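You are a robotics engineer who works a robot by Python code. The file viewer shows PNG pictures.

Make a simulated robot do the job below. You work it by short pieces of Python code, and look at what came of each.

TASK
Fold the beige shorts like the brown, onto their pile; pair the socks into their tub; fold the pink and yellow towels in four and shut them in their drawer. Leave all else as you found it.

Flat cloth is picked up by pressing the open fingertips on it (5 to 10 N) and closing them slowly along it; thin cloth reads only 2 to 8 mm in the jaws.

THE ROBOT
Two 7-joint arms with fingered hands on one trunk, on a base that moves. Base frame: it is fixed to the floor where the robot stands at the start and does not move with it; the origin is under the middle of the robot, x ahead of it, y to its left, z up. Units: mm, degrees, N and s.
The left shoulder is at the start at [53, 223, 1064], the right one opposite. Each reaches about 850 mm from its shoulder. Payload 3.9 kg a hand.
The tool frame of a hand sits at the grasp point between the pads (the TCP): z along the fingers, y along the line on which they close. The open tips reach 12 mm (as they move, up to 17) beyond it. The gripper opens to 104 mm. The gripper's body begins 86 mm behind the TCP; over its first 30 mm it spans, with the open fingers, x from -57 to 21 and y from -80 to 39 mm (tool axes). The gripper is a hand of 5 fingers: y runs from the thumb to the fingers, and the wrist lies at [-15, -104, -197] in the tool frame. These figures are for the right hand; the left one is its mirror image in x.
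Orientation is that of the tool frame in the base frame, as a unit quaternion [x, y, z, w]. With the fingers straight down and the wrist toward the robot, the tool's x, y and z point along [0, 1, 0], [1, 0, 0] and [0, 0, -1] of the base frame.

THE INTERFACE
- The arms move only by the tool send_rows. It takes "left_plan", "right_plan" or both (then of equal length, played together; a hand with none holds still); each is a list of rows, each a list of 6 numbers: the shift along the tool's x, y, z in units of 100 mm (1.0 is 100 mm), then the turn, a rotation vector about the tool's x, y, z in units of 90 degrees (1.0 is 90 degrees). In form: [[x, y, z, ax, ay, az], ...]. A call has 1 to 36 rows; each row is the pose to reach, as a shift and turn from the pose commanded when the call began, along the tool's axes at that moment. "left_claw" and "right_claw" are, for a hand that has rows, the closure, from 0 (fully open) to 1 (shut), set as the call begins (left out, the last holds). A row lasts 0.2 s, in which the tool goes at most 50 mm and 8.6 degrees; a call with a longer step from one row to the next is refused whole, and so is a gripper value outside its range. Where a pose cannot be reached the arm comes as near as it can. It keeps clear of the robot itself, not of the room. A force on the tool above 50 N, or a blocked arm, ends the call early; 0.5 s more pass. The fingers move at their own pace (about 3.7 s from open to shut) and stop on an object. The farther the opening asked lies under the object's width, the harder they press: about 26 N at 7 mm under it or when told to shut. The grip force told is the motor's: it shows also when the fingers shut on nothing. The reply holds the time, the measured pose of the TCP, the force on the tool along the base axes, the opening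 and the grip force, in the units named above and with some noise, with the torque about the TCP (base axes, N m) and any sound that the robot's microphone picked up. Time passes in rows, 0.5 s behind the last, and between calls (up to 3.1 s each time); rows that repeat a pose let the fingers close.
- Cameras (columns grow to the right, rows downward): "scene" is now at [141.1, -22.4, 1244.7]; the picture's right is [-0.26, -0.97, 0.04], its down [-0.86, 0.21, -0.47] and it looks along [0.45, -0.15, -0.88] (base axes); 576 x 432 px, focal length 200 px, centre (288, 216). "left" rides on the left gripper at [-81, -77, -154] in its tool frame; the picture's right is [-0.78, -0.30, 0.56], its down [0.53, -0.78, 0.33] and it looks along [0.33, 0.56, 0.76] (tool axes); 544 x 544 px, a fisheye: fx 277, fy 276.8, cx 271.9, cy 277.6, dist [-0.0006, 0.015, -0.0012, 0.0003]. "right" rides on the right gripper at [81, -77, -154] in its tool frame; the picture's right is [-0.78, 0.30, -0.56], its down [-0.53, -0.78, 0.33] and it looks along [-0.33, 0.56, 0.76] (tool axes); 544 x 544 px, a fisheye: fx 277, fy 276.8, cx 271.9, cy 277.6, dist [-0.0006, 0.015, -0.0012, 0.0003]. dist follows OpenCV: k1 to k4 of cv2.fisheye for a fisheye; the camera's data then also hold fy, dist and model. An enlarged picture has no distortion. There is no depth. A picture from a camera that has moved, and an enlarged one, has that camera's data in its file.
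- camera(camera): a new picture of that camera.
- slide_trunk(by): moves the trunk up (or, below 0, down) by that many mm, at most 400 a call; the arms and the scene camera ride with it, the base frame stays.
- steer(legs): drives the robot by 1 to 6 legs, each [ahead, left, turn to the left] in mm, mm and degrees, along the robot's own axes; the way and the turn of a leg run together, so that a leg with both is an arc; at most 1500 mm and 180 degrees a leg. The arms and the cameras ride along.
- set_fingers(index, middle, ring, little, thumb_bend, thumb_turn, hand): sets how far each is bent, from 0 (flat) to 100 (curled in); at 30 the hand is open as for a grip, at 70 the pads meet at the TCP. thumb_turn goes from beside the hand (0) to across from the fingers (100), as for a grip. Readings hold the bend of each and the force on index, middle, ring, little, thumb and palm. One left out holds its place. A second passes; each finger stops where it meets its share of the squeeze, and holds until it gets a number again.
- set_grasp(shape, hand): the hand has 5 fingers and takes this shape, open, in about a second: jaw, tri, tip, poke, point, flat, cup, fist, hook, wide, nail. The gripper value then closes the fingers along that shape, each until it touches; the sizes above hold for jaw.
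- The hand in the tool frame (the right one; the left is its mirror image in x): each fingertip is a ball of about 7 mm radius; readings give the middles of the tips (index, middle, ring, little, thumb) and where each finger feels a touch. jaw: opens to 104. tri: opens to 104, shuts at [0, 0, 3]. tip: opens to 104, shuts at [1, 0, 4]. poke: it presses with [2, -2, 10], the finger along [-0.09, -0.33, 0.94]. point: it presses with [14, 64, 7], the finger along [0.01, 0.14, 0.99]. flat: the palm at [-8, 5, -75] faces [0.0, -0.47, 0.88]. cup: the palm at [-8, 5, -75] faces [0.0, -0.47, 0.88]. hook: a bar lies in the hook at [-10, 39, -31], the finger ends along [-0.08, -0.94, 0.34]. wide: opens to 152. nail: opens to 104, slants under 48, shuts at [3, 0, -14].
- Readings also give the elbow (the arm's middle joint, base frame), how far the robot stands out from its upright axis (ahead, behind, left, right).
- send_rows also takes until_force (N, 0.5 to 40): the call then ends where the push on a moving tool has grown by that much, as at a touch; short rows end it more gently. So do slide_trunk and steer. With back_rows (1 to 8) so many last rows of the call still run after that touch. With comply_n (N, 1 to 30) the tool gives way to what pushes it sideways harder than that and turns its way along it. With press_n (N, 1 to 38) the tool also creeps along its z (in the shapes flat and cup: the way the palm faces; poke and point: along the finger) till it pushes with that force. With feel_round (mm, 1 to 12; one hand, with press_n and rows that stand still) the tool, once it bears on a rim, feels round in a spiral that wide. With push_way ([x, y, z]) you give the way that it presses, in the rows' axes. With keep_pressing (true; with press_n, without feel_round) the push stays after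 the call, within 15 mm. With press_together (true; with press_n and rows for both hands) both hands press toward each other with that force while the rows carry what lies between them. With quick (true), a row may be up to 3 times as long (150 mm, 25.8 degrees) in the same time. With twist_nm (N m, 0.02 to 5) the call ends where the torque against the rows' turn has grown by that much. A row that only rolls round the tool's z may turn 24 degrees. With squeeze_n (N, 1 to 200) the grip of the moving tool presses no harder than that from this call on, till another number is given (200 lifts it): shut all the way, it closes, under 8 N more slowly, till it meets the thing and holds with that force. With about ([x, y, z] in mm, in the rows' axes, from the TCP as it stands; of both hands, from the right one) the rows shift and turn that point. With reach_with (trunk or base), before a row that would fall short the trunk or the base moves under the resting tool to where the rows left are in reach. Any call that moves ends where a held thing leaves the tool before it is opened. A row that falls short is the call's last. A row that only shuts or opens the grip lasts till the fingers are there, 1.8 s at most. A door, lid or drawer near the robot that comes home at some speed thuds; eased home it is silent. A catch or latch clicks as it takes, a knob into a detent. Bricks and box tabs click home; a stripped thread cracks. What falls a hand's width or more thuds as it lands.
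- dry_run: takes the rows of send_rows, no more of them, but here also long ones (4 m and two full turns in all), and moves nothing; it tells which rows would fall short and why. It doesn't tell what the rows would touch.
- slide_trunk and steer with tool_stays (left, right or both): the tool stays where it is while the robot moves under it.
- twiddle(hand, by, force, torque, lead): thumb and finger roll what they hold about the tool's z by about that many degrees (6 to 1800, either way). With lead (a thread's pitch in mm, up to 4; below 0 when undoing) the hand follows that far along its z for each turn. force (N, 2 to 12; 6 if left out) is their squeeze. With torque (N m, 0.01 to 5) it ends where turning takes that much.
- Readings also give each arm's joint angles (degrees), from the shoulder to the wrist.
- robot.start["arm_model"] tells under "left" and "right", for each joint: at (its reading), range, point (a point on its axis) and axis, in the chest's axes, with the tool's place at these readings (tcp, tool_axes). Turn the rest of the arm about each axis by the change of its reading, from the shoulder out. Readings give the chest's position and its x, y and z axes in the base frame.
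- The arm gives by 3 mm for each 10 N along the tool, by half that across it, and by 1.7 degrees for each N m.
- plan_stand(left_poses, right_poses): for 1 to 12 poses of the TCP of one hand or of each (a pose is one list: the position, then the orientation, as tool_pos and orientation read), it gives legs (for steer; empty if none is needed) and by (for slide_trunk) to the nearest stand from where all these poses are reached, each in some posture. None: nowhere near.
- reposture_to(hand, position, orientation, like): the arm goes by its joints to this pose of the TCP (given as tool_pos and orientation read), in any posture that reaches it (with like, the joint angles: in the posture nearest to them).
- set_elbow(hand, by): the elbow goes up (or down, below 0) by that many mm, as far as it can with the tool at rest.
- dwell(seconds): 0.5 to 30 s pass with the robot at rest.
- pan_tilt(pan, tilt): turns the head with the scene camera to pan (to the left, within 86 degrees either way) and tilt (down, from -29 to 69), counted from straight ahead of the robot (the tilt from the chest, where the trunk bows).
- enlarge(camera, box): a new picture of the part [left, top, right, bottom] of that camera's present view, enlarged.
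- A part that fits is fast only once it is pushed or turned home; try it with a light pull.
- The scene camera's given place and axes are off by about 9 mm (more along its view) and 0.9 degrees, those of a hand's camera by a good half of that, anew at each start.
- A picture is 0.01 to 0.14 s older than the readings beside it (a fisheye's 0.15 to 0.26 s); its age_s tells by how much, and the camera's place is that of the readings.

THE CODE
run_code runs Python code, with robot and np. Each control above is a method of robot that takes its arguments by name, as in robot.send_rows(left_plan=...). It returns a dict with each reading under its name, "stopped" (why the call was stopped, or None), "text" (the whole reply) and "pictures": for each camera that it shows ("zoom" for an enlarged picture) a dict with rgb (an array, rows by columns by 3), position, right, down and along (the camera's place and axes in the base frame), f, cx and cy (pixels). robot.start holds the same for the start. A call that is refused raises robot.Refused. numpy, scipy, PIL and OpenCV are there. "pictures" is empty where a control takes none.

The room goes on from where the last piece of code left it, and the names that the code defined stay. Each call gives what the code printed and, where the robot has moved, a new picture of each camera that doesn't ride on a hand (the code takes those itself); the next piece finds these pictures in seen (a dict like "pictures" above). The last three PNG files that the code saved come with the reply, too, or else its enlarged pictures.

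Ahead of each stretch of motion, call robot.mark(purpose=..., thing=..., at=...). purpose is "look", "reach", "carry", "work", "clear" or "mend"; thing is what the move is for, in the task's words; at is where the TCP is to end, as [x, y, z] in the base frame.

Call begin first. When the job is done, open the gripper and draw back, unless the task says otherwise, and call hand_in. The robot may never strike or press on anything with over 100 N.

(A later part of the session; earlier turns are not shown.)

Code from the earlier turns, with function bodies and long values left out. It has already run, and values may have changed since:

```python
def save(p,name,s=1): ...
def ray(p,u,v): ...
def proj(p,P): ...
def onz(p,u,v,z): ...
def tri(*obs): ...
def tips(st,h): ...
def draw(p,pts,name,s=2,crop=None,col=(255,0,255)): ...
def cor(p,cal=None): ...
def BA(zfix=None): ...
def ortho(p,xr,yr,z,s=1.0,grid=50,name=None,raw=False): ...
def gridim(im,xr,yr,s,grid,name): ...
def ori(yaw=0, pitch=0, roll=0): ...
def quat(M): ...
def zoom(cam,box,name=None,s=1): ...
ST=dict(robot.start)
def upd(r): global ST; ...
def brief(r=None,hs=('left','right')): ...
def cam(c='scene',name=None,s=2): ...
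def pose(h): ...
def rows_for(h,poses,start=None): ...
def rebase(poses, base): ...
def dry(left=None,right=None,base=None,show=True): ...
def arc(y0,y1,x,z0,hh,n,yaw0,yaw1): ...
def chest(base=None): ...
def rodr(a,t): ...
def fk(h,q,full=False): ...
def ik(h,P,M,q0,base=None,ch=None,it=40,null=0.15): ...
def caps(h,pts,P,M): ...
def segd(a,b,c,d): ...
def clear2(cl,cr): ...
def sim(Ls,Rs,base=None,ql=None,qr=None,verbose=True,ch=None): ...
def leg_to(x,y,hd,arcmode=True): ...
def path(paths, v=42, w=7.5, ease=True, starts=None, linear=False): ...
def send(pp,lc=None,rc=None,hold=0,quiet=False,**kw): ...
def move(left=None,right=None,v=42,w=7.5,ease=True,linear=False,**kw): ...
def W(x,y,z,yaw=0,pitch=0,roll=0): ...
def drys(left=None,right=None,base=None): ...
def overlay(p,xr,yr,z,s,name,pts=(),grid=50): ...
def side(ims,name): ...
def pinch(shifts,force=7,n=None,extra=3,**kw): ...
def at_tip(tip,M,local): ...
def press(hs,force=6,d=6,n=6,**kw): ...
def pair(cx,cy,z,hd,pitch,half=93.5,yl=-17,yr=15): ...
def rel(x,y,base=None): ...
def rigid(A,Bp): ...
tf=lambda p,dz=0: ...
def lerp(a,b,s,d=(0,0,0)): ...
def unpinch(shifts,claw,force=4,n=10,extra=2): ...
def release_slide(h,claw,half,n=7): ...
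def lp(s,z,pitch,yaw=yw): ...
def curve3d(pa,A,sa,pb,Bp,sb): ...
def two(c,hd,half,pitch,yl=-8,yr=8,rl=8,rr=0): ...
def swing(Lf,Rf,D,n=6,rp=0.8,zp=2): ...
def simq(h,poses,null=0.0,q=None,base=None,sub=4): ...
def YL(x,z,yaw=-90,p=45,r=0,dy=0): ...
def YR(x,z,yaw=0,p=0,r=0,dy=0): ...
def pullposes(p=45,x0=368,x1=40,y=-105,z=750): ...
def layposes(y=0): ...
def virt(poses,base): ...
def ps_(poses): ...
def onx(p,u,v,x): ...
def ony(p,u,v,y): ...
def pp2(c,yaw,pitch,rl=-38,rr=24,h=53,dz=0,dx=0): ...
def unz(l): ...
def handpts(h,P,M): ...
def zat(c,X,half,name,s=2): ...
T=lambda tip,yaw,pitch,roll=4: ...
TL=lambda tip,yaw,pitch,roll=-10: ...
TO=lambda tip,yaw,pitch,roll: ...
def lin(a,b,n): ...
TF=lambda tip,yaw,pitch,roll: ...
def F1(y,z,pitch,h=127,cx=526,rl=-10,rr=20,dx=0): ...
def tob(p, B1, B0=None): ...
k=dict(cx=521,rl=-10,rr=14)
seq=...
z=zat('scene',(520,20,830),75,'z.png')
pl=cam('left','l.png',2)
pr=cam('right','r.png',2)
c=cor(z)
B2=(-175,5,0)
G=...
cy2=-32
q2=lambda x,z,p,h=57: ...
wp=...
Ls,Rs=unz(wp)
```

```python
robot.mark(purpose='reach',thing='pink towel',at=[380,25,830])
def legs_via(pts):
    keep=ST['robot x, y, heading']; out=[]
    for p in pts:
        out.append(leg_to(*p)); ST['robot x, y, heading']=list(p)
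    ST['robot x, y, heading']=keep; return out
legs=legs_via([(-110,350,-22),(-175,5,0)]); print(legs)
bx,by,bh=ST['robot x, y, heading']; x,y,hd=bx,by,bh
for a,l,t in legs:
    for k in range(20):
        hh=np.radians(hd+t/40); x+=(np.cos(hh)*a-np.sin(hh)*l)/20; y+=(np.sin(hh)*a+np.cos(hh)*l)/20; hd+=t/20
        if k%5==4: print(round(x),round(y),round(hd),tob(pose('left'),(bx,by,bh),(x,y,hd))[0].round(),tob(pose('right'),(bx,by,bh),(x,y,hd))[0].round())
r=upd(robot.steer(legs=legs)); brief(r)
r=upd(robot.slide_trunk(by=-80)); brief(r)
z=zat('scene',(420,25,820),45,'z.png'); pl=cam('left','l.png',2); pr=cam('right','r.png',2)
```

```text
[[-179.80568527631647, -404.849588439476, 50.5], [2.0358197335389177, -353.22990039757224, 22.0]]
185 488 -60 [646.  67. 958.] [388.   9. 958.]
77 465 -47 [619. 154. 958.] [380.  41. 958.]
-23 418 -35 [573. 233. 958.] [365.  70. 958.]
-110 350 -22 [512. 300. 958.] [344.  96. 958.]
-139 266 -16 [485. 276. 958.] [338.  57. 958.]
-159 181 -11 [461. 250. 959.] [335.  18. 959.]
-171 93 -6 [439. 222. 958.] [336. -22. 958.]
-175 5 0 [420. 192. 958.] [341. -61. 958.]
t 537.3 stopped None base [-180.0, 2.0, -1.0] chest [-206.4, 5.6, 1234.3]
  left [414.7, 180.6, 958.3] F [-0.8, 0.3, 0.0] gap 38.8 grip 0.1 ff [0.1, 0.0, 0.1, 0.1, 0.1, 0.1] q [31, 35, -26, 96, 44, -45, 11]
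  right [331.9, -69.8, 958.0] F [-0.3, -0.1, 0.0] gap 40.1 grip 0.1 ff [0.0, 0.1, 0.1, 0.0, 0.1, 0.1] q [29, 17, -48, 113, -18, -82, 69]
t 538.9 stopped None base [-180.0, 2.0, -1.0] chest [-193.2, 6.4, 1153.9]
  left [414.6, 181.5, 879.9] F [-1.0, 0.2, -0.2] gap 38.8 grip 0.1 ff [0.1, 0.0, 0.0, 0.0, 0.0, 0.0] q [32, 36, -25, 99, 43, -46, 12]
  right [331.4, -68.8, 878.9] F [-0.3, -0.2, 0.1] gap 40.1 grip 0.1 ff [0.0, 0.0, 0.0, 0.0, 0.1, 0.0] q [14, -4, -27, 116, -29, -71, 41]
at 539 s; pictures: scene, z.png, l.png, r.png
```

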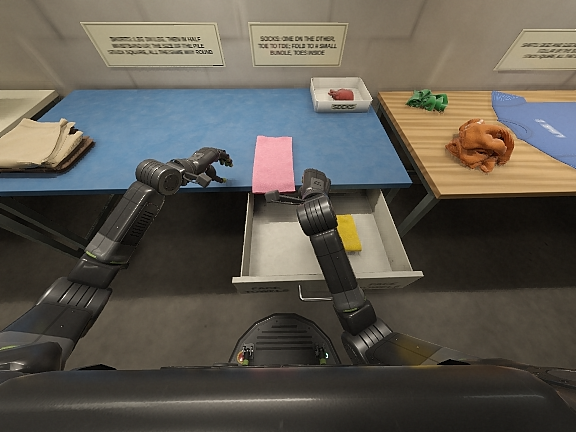

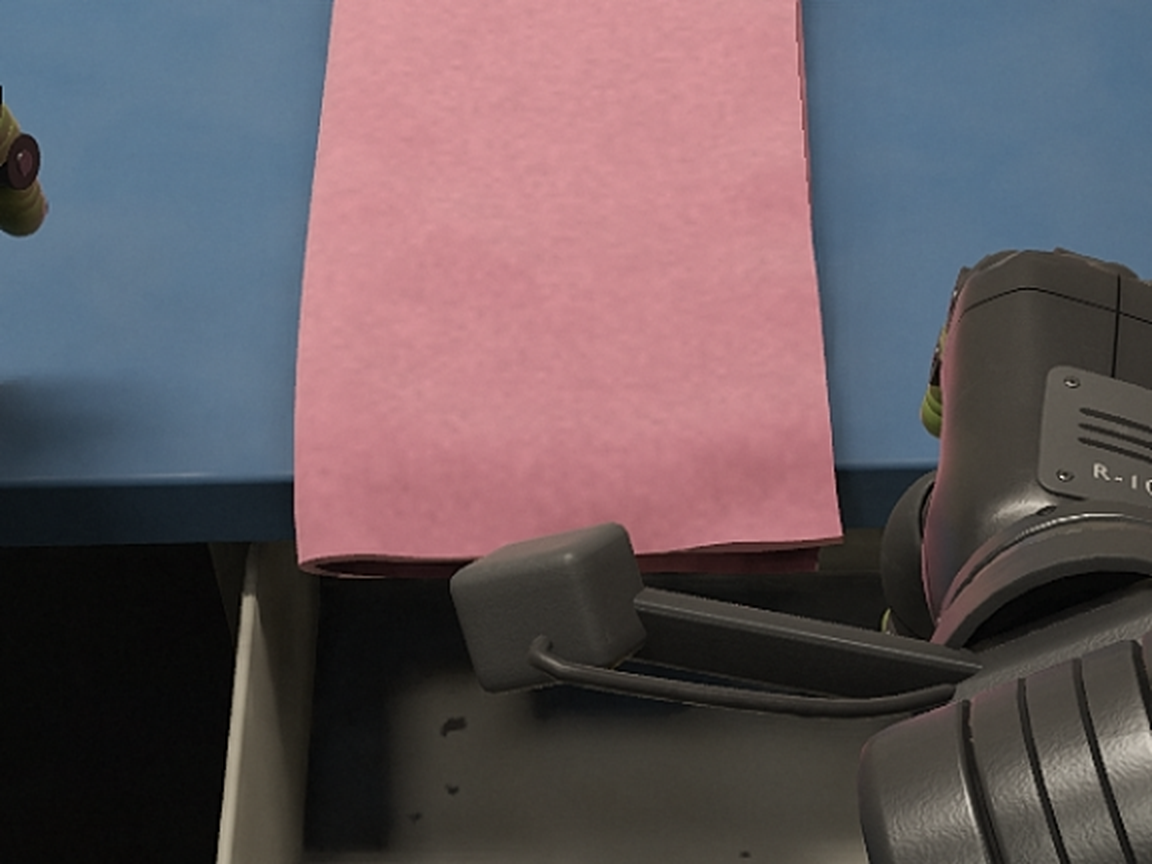

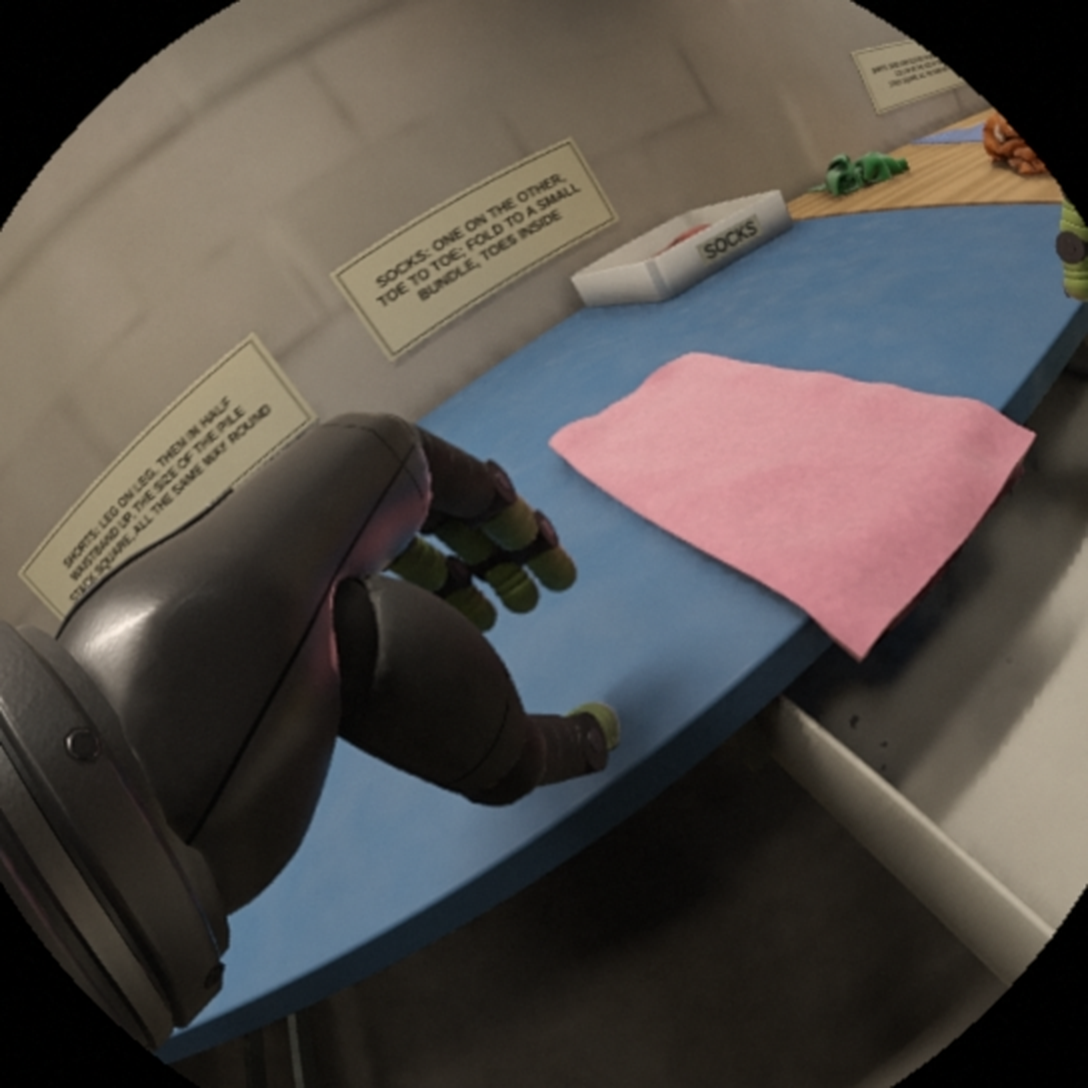

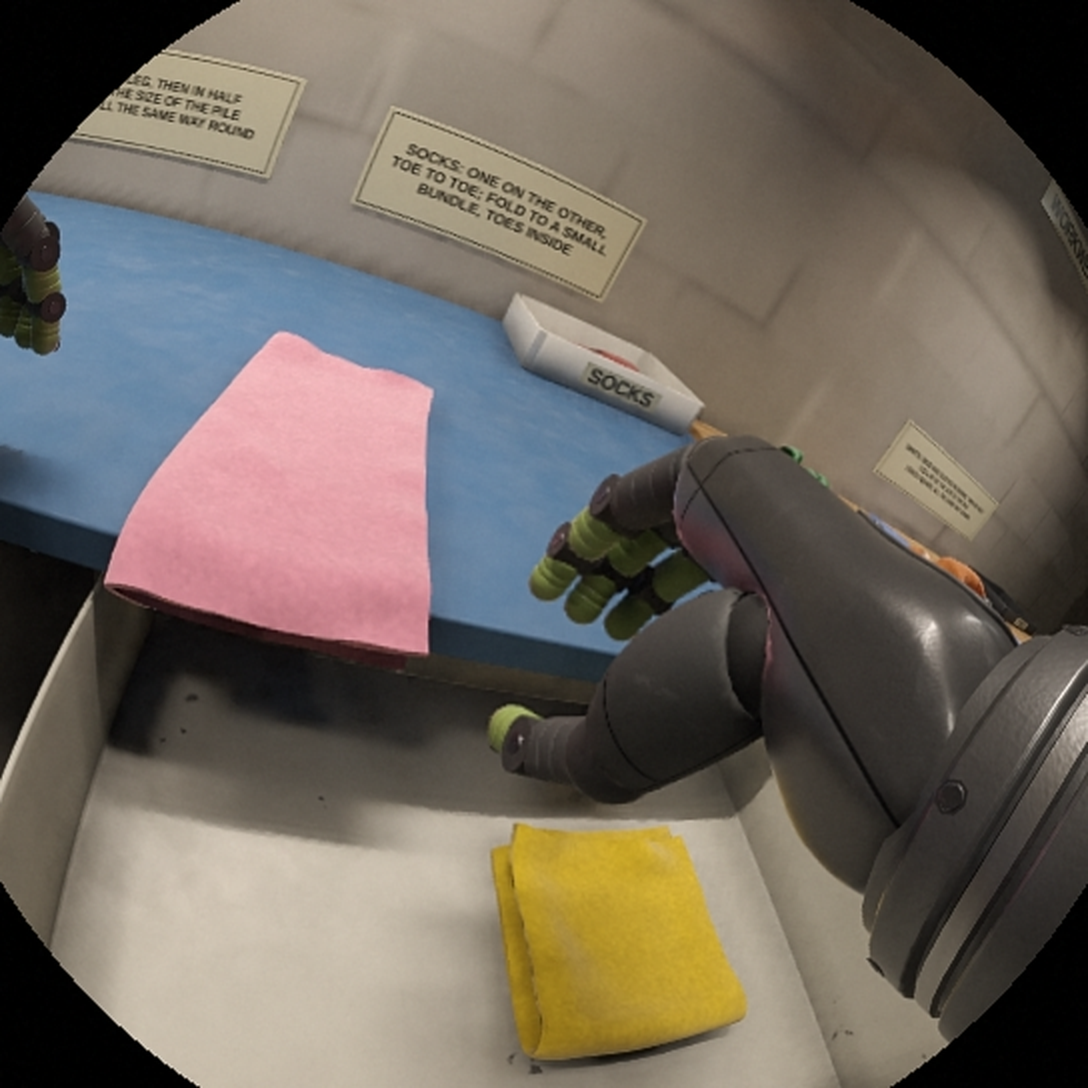

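```python
c=cor(z); l=cor(pl); rr_=cor(pr)
print('fold',tri((c,300/2,568/2),(l,862/2,660/2),(rr_,105/2,582/2)))
print('top',tri((c,843/2,540/2),(l,1035/2,434/2),(rr_,428/2,653/2)))
print('low',tri((c,817/2,570/2),(rr_,403/2,667/2)),tri((l,1018/2,478/2),(rr_,403/2,667/2)))
print('wall',[onz(c,u/2,v/2,777).round().tolist() for u,v in[(244,595),(255,595),(220,860),(232,860)]],ST['right_elbow'])
Ls=[W(385,140,875,-10,34,-16),TO((340,84,800),0,42,-22)]; Rs=[W(345,-55,858,-8,34,22),TO((340,-30,797),0,42,30)]
pp=path({'left':Ls,'right':Rs},v=30,w=6)
print(sim(pp['left'],pp['right'],verbose=False)); simq('left',pp['left'][-1:]); simq('right',pp['right'][-1:]); drys(pp['left'],pp['right'])
```

```text
fold (array([375.3, 100.2, 816.7]), [0.6, 0.8, 0.7])
top (array([378.2, -47.4, 820.8]), [0.8, 1.8, 1.6])
low (array([390.2, -42.4, 793.2]), [0.3, 0.3]) (array([386.5, -41.3, 797.6]), [0.4, 0.4])
wall [[399.0, 123.0, 777.0], [399.0, 120.0, 777.0], [306.0, 122.0, 777.0], [306.0, 119.0, 777.0]] [-79.0, -188.0, 835.0]
(np.float64(0.0), np.float64(27.7), np.float64(50.0))
l 0 [9, 10, -18, 104, 2, -25, 25] [-96, 278, 832]
r 0 [16, 14, -30, 97, -2, -19, 43] [-72, -289, 845]
every row is in reach
at 539 s; pictures: scene
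```

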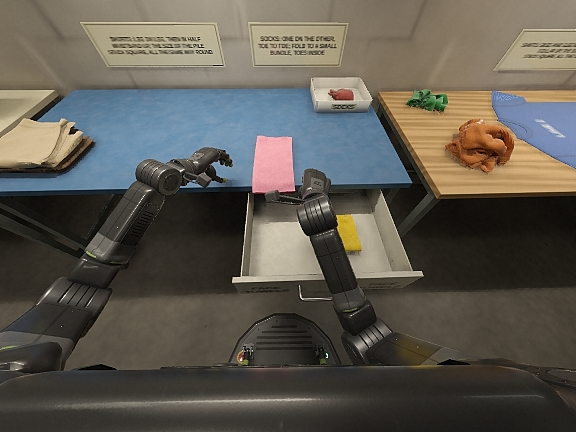

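```python
robot.mark(purpose='reach',thing='pink towel',at=[432,25,820])
Ls=[W(385,135,872,-10,34,-16),TO((340,86,802),0,42,-22),TO((366,83,788),0,44,-22),TO((395,82,787),0,45,-22)]
Rs=[W(348,-52,855,-8,34,22),TO((342,-32,793),0,42,30),TO((368,-28,781),0,44,30),TO((396,-27,780),0,45,30)]
pp=path({'left':Ls,'right':Rs},v=20,w=5)
print(len(pp['left']),sim(pp['left'],pp['right'],verbose=False)); simq('right',pp['right'][-1:])
r=send(pp,lc=0.15,rc=0.15)
print(tips(ST,'left').round().tolist(),tips(ST,'right').round().tolist(),r['left_elbow'],r['right_elbow'])
pl=cam('left','l.png',2); pr=cam('right','r.png',2)
```

```text
12 (np.float64(0.0), np.float64(27.9), np.float64(45.0))
r 0 [24, 11, -31, 82, -5, -9, 45] [-31, -272, 856]
t 542.6 stopped None base [-180.0, 1.9, -1.0] chest [-192.6, 5.1, 1153.4]
  left [430.5, 83.2, 823.1] F [-0.6, 0.6, -0.2] gap 90.6 grip 0.1 ff [0.1, 0.0, 0.1, 0.1, 0.0, 0.0] q [17, 9, -18, 90, 4, -16, 23]
  right [432.2, -29.0, 817.4] F [-0.1, 0.1, 0.5] gap 88.4 grip 0.0 ff [0.1, 0.1, 0.1, 0.0, 0.0, 0.0] q [24, 12, -33, 82, -15, -10, 58]
   ["left joints allow a turn about the tool's z of: [310.0, -10.0]", "right joints allow a turn about the tool's z of: [30.0, -300.0]"]
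[[468.0, 76.0, 858.0], [472.0, 91.0, 853.0], [474.0, 109.0, 851.0], [468.0, 129.0, 859.0], [395.0, 82.0, 783.0]] [[469.0, -22.0, 853.0], [474.0, -37.0, 846.0], [480.0, -53.0, 843.0], [473.0, -74.0, 848.0], [397.0, -27.0, 780.0]] [-54.0, 269.0, 841.0] [-27.0, -280.0, 857.0]
at 543 s; pictures: scene, l.png, r.png
```

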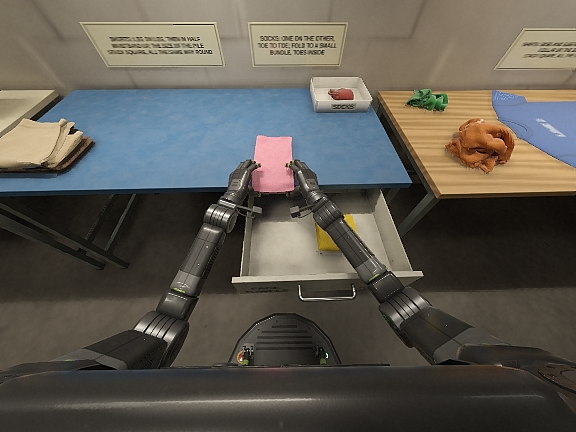

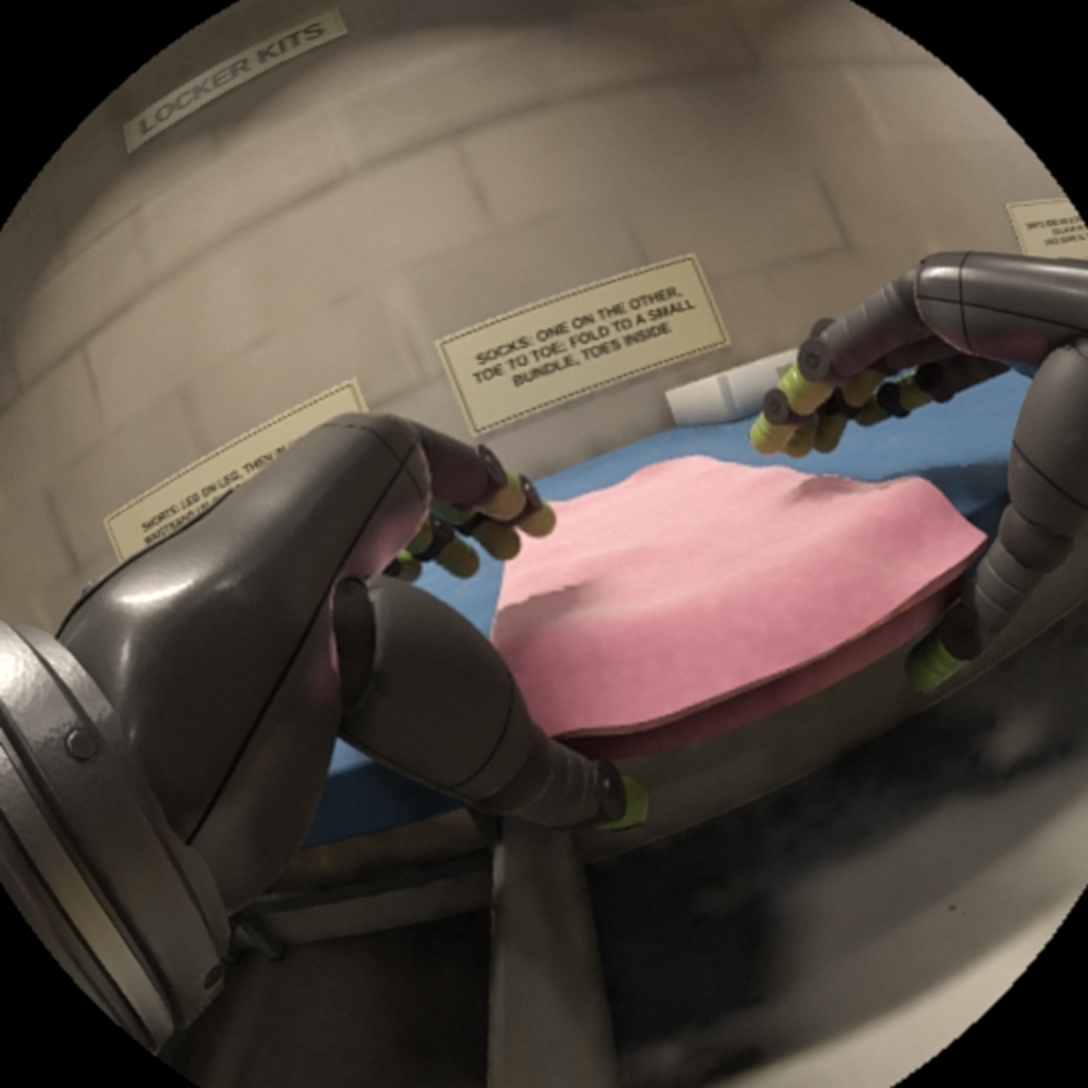

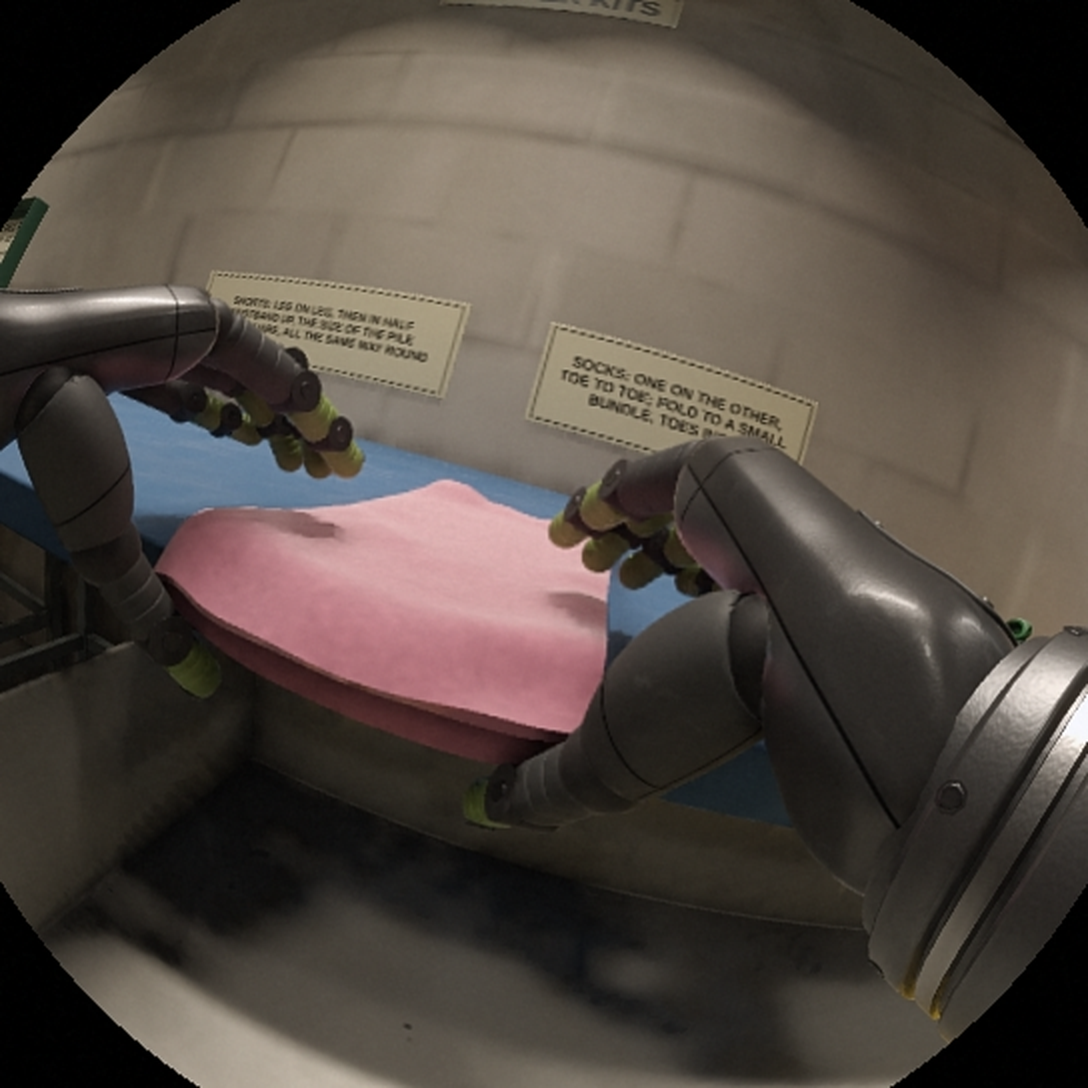

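```python
Ls=[TO((395,82,800),0,45,-22),TO((393,82,815),0,45,-22),TO((391,82,828),0,45,-22)]
Rs=[TO((394,-27,795),0,45,30),TO((390,-27,812),0,45,30),TO((388,-27,827),0,45,30)]
r=move(left=Ls,right=Rs,v=7,w=3,linear=True,until_force=8)
print(tips(ST,'left').round().tolist(),tips(ST,'right').round().tolist())
zl=zoom('left',(250,200,530,440),'zl.png',2); zr=zoom('right',(40,200,330,440),'zr.png',2)
```

```text
t 545.2 stopped None base [-180.0, 1.9, -1.0] chest [-192.6, 4.9, 1153.4]
  left [426.6, 82.5, 866.6] F [-0.4, 0.3, -0.4] gap 90.6 grip 0.1 ff [0.0, 0.0, 0.1, 0.1, 0.0, 0.0] q [18, 9, -18, 98, 5, -24, 24]
  right [423.0, -28.9, 865.4] F [0.2, -0.3, 0.4] gap 88.4 grip 0.0 ff [0.0, 0.0, 0.0, 0.1, 0.0, 0.1] q [27, 17, -36, 92, -11, -18, 58]
   ["left joints allow a turn about the tool's z of: [310.0, -20.0]", "right joints allow a turn about the tool's z of: [40.0, -310.0]"]
[[463.0, 75.0, 902.0], [468.0, 91.0, 897.0], [470.0, 108.0, 895.0], [464.0, 129.0, 903.0], [391.0, 81.0, 827.0]] [[459.0, -22.0, 902.0], [465.0, -37.0, 894.0], [470.0, -52.0, 892.0], [464.0, -74.0, 896.0], [388.0, -27.0, 827.0]]
at 545 s; pictures: scene, zl.png, zr.png
```

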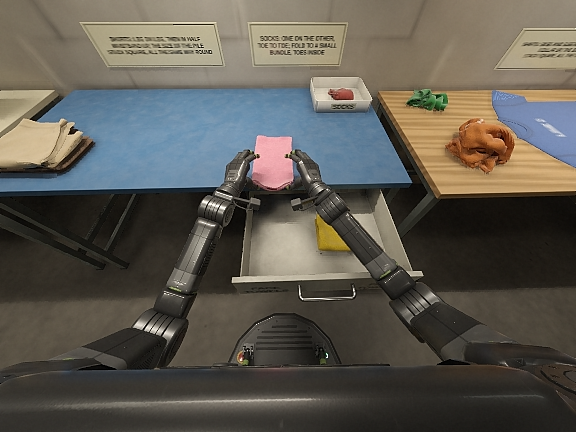

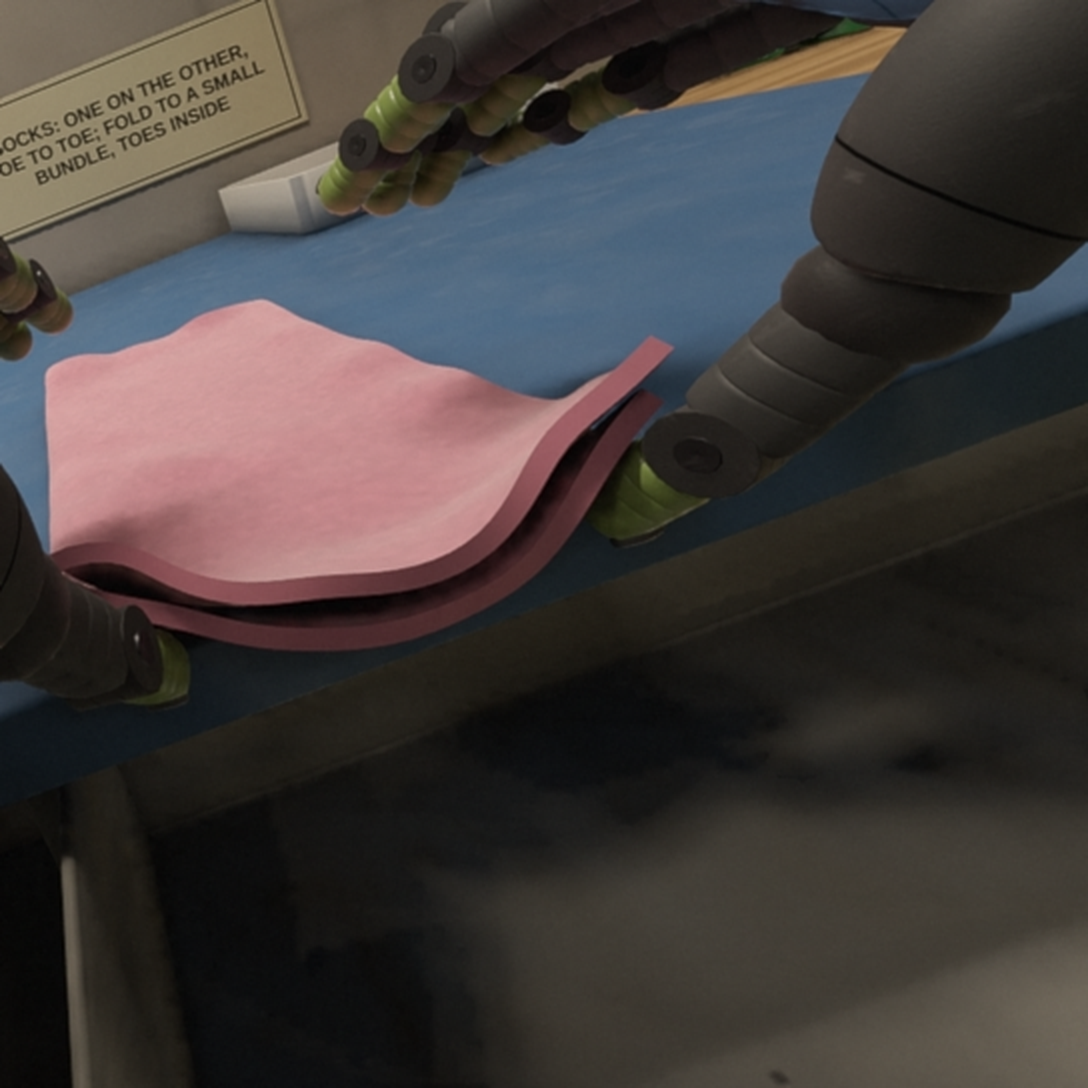

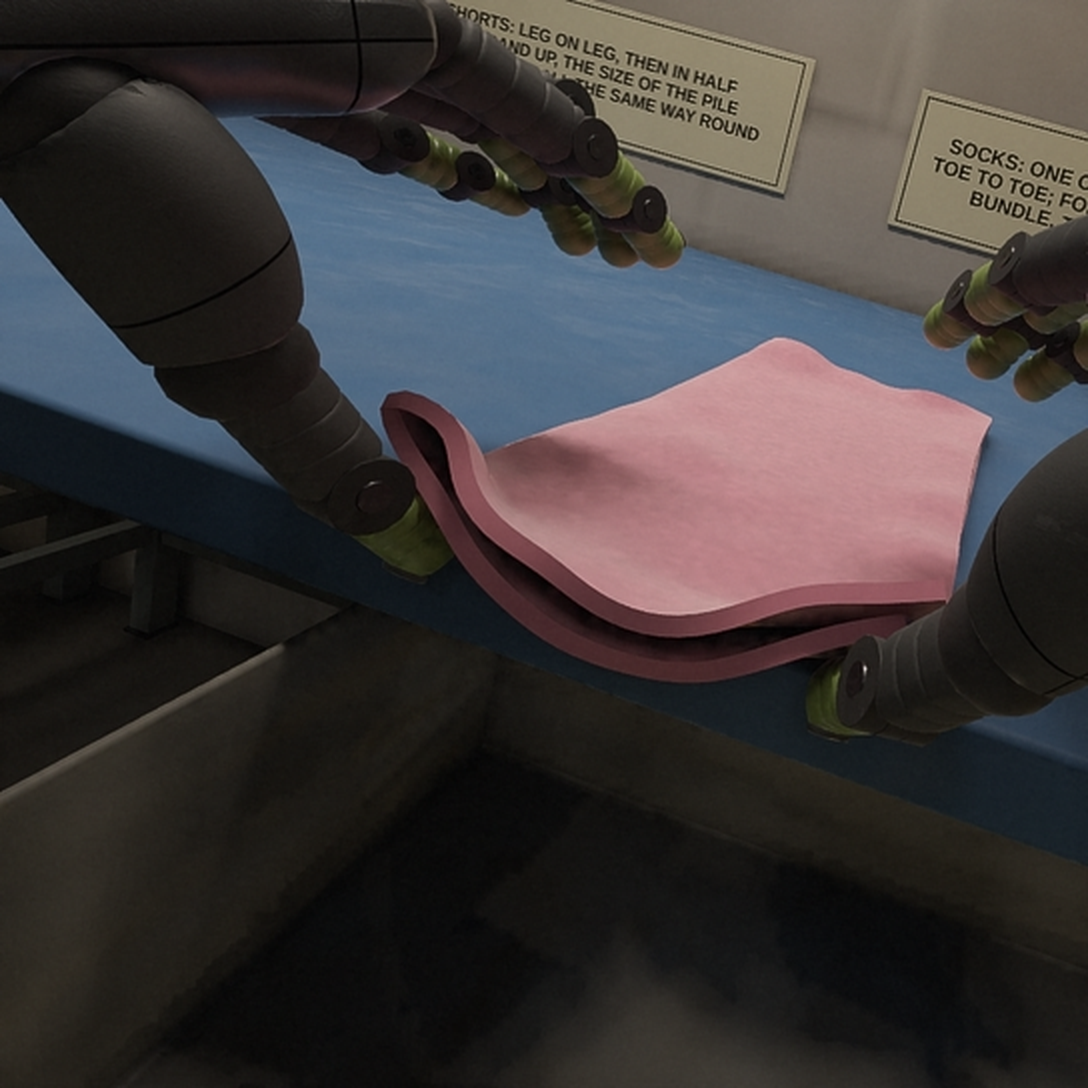

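```python
n=17; Ls=[]; Rs=[]
for i in range(n):
    f=min(1,(i+1)/15); g=min(1,(i+1)/9)
    Ls.append(at_tip((391+2*g,82,828+10*g),ori(0,45-5*g,-22),(0,-52+44*f,2.5)))
    Rs.append(at_tip((388+4*g,-27+1*g,827+11*g),ori(0,45-5*g,30),(0,-52+44*f,2.5)))
r=send({'left':Ls,'right':Rs},lc=1,rc=1)
print(tips(ST,'left').round().tolist(),tips(ST,'right').round().tolist())
zl=zoom('left',(230,200,510,440),'zl.png',2); zr=zoom('right',(50,200,340,440),'zr.png',2)
```

```text
t 549.1 stopped None base [-180.0, 1.9, -1.0] chest [-192.9, 4.9, 1153.5]
  left [397.1, 83.1, 844.9] F [-0.6, 0.2, -0.4] gap 0.0 grip 4.7 ff [0.0, 0.0, 0.1, 0.0, 0.1, 0.1] q [14, 12, -20, 102, 3, -29, 29]
  right [396.3, -27.2, 845.5] F [0.5, -0.1, 0.5] gap 0.0 grip 26.5 ff [0.0, 0.0, 0.0, 0.0, 0.0, 0.0] q [25, 19, -39, 96, -9, -24, 60]
   ['left_mean force: [-0.44, 0.35, -0.2]', 'right_mean force: [0.43, -0.29, 0.4]', "left joints allow a turn about the tool's z of: [310.0, -20.0]", "right joints allow a turn about the tool's z of: [40.0, -310.0]"]
[[402.0, 75.0, 846.0], [404.0, 93.0, 838.0], [404.0, 108.0, 837.0], [401.0, 127.0, 842.0], [388.0, 82.0, 833.0]] [[400.0, -20.0, 848.0], [405.0, -34.0, 841.0], [404.0, -50.0, 835.0], [405.0, -70.0, 838.0], [389.0, -25.0, 835.0]]
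at 550 s; pictures: scene, zl.png, zr.png
```

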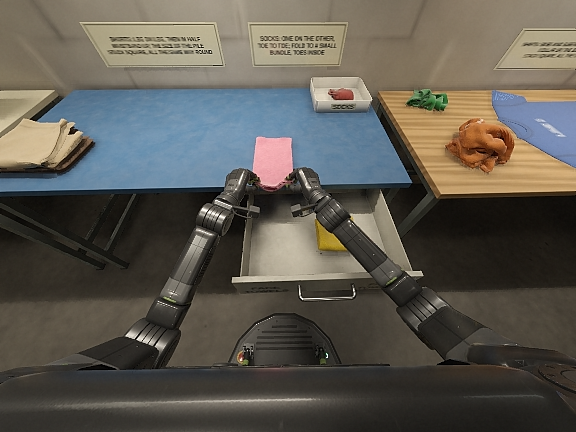

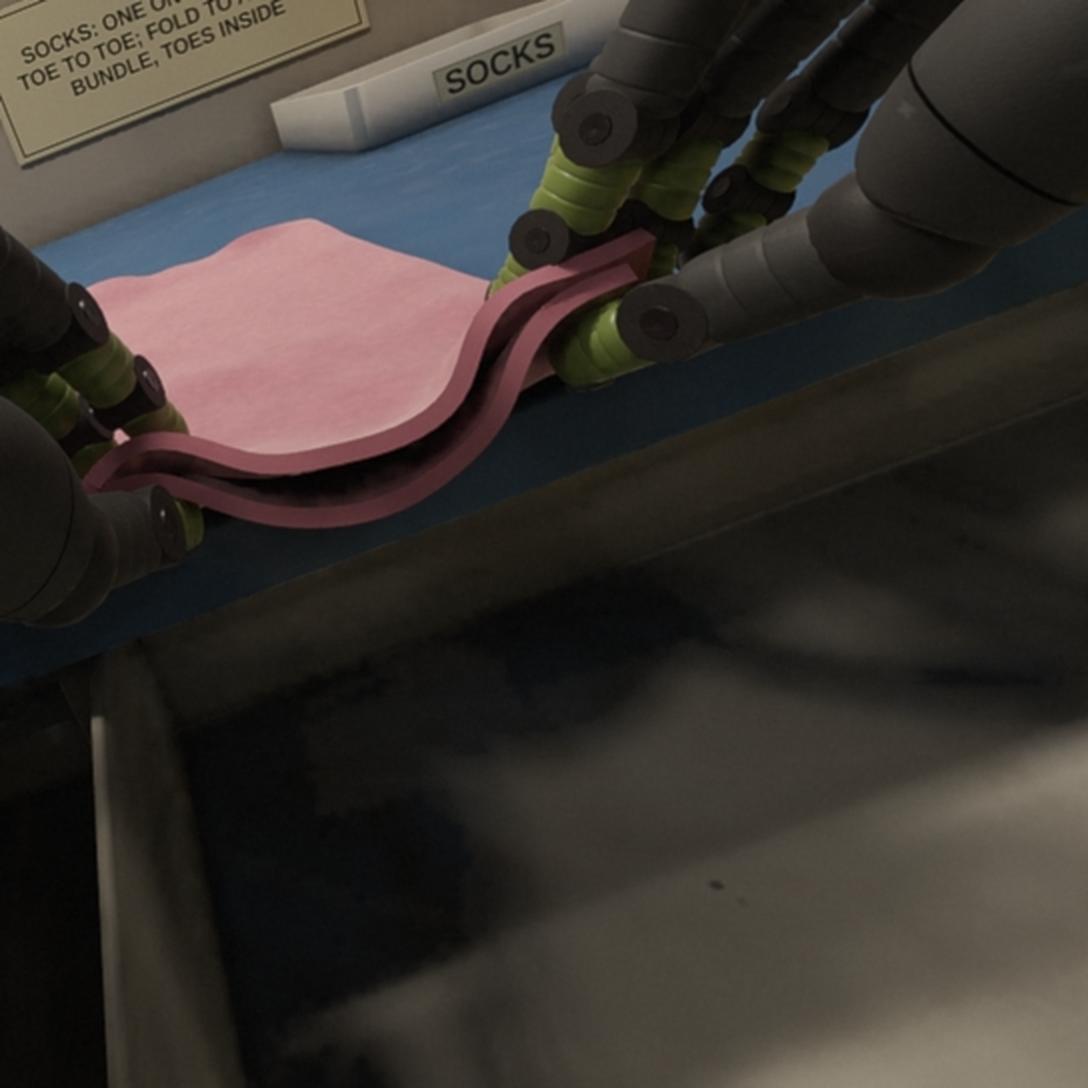

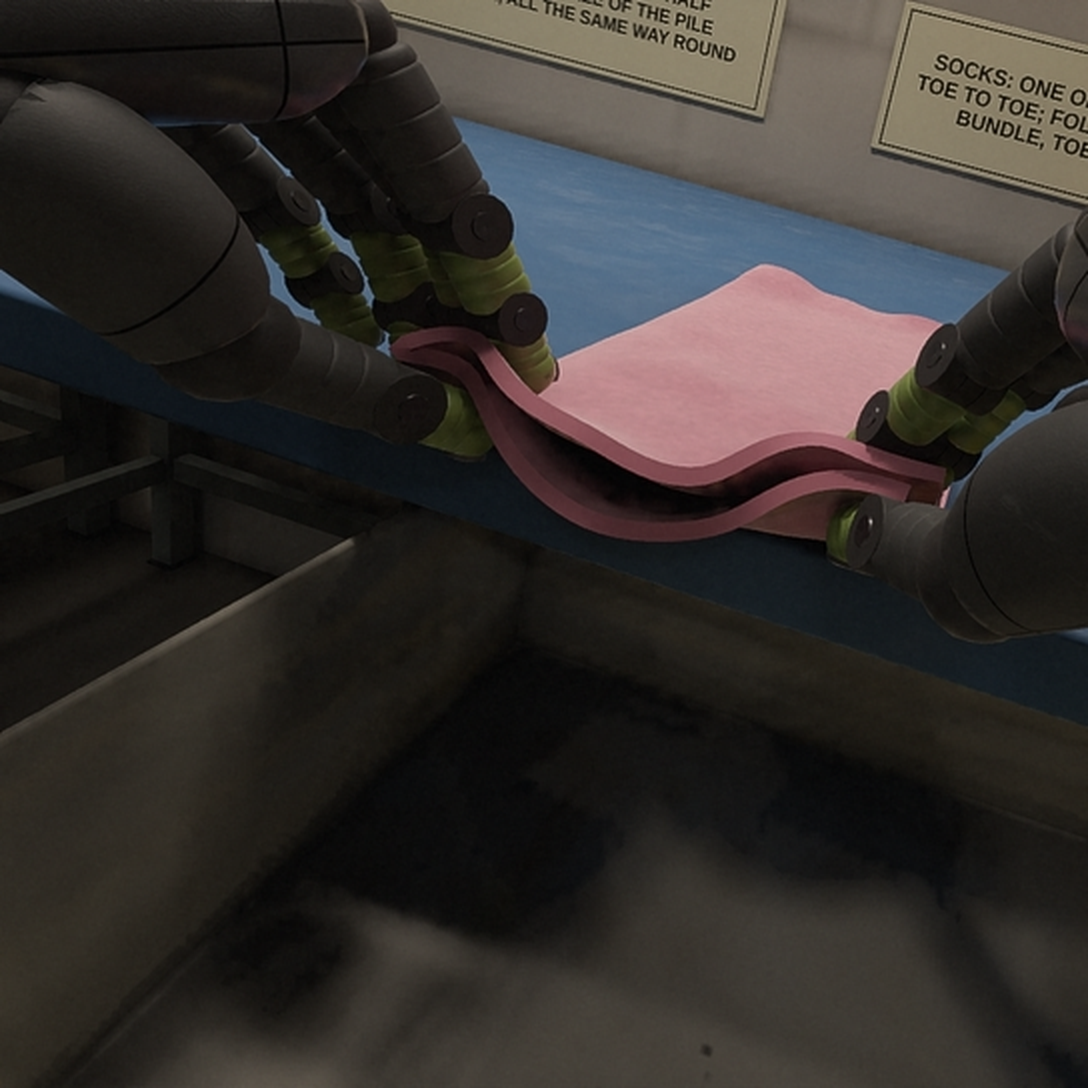

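```python
robot.mark(purpose='carry',thing='pink towel',at=[350,-20,1115])
q3=lambda x,y,z,p,h=56: pp2((x,y,z),0,p,-22,30,h)
wp=[q3(398,28,875,37,55.5),q3(400,26,980,28),q3(388,15,1080,23),q3(348,-22,1118,22)]
Ls,Rs=unz(wp)
pp=path({'left':Ls,'right':Rs},v=30,w=6)
pp={h:[pose(h)]+p for h,p in pp.items()}
print(sim(pp['left'],pp['right'],verbose=False)); drys(pp['left'],pp['right'])
r=send(pp)
z=zat('scene',(350,-20,960),80,'z.png'); pl=cam('left','l.png',2); pr=cam('right','r.png',2)
```

```text
(np.float64(0.0), np.float64(25.8), np.float64(45.0))
every row is in reach
t 553.1 stopped None base [-180.0, 2.0, -1.0] chest [-191.6, 4.5, 1153.1]
  left [348.5, 33.0, 1118.6] F [-0.8, 0.2, -0.4] gap 0.0 grip 26.1 ff [0.0, 0.1, 0.0, 0.0, 0.0, 0.0] q [61, 13, -30, 118, 23, -98, 52]
  right [348.2, -78.1, 1117.4] F [0.1, 0.0, 0.3] gap 0.0 grip 26.1 ff [0.0, 0.1, 0.1, 0.1, 0.1, 0.0] q [62, 30, -33, 119, 41, -80, 60]
   ["left joints allow a turn about the tool's z of: [230.0, -30.0]", "right joints allow a turn about the tool's z of: [110.0, -220.0]"]
at 554 s; pictures: scene, z.png, l.png, r.png
```

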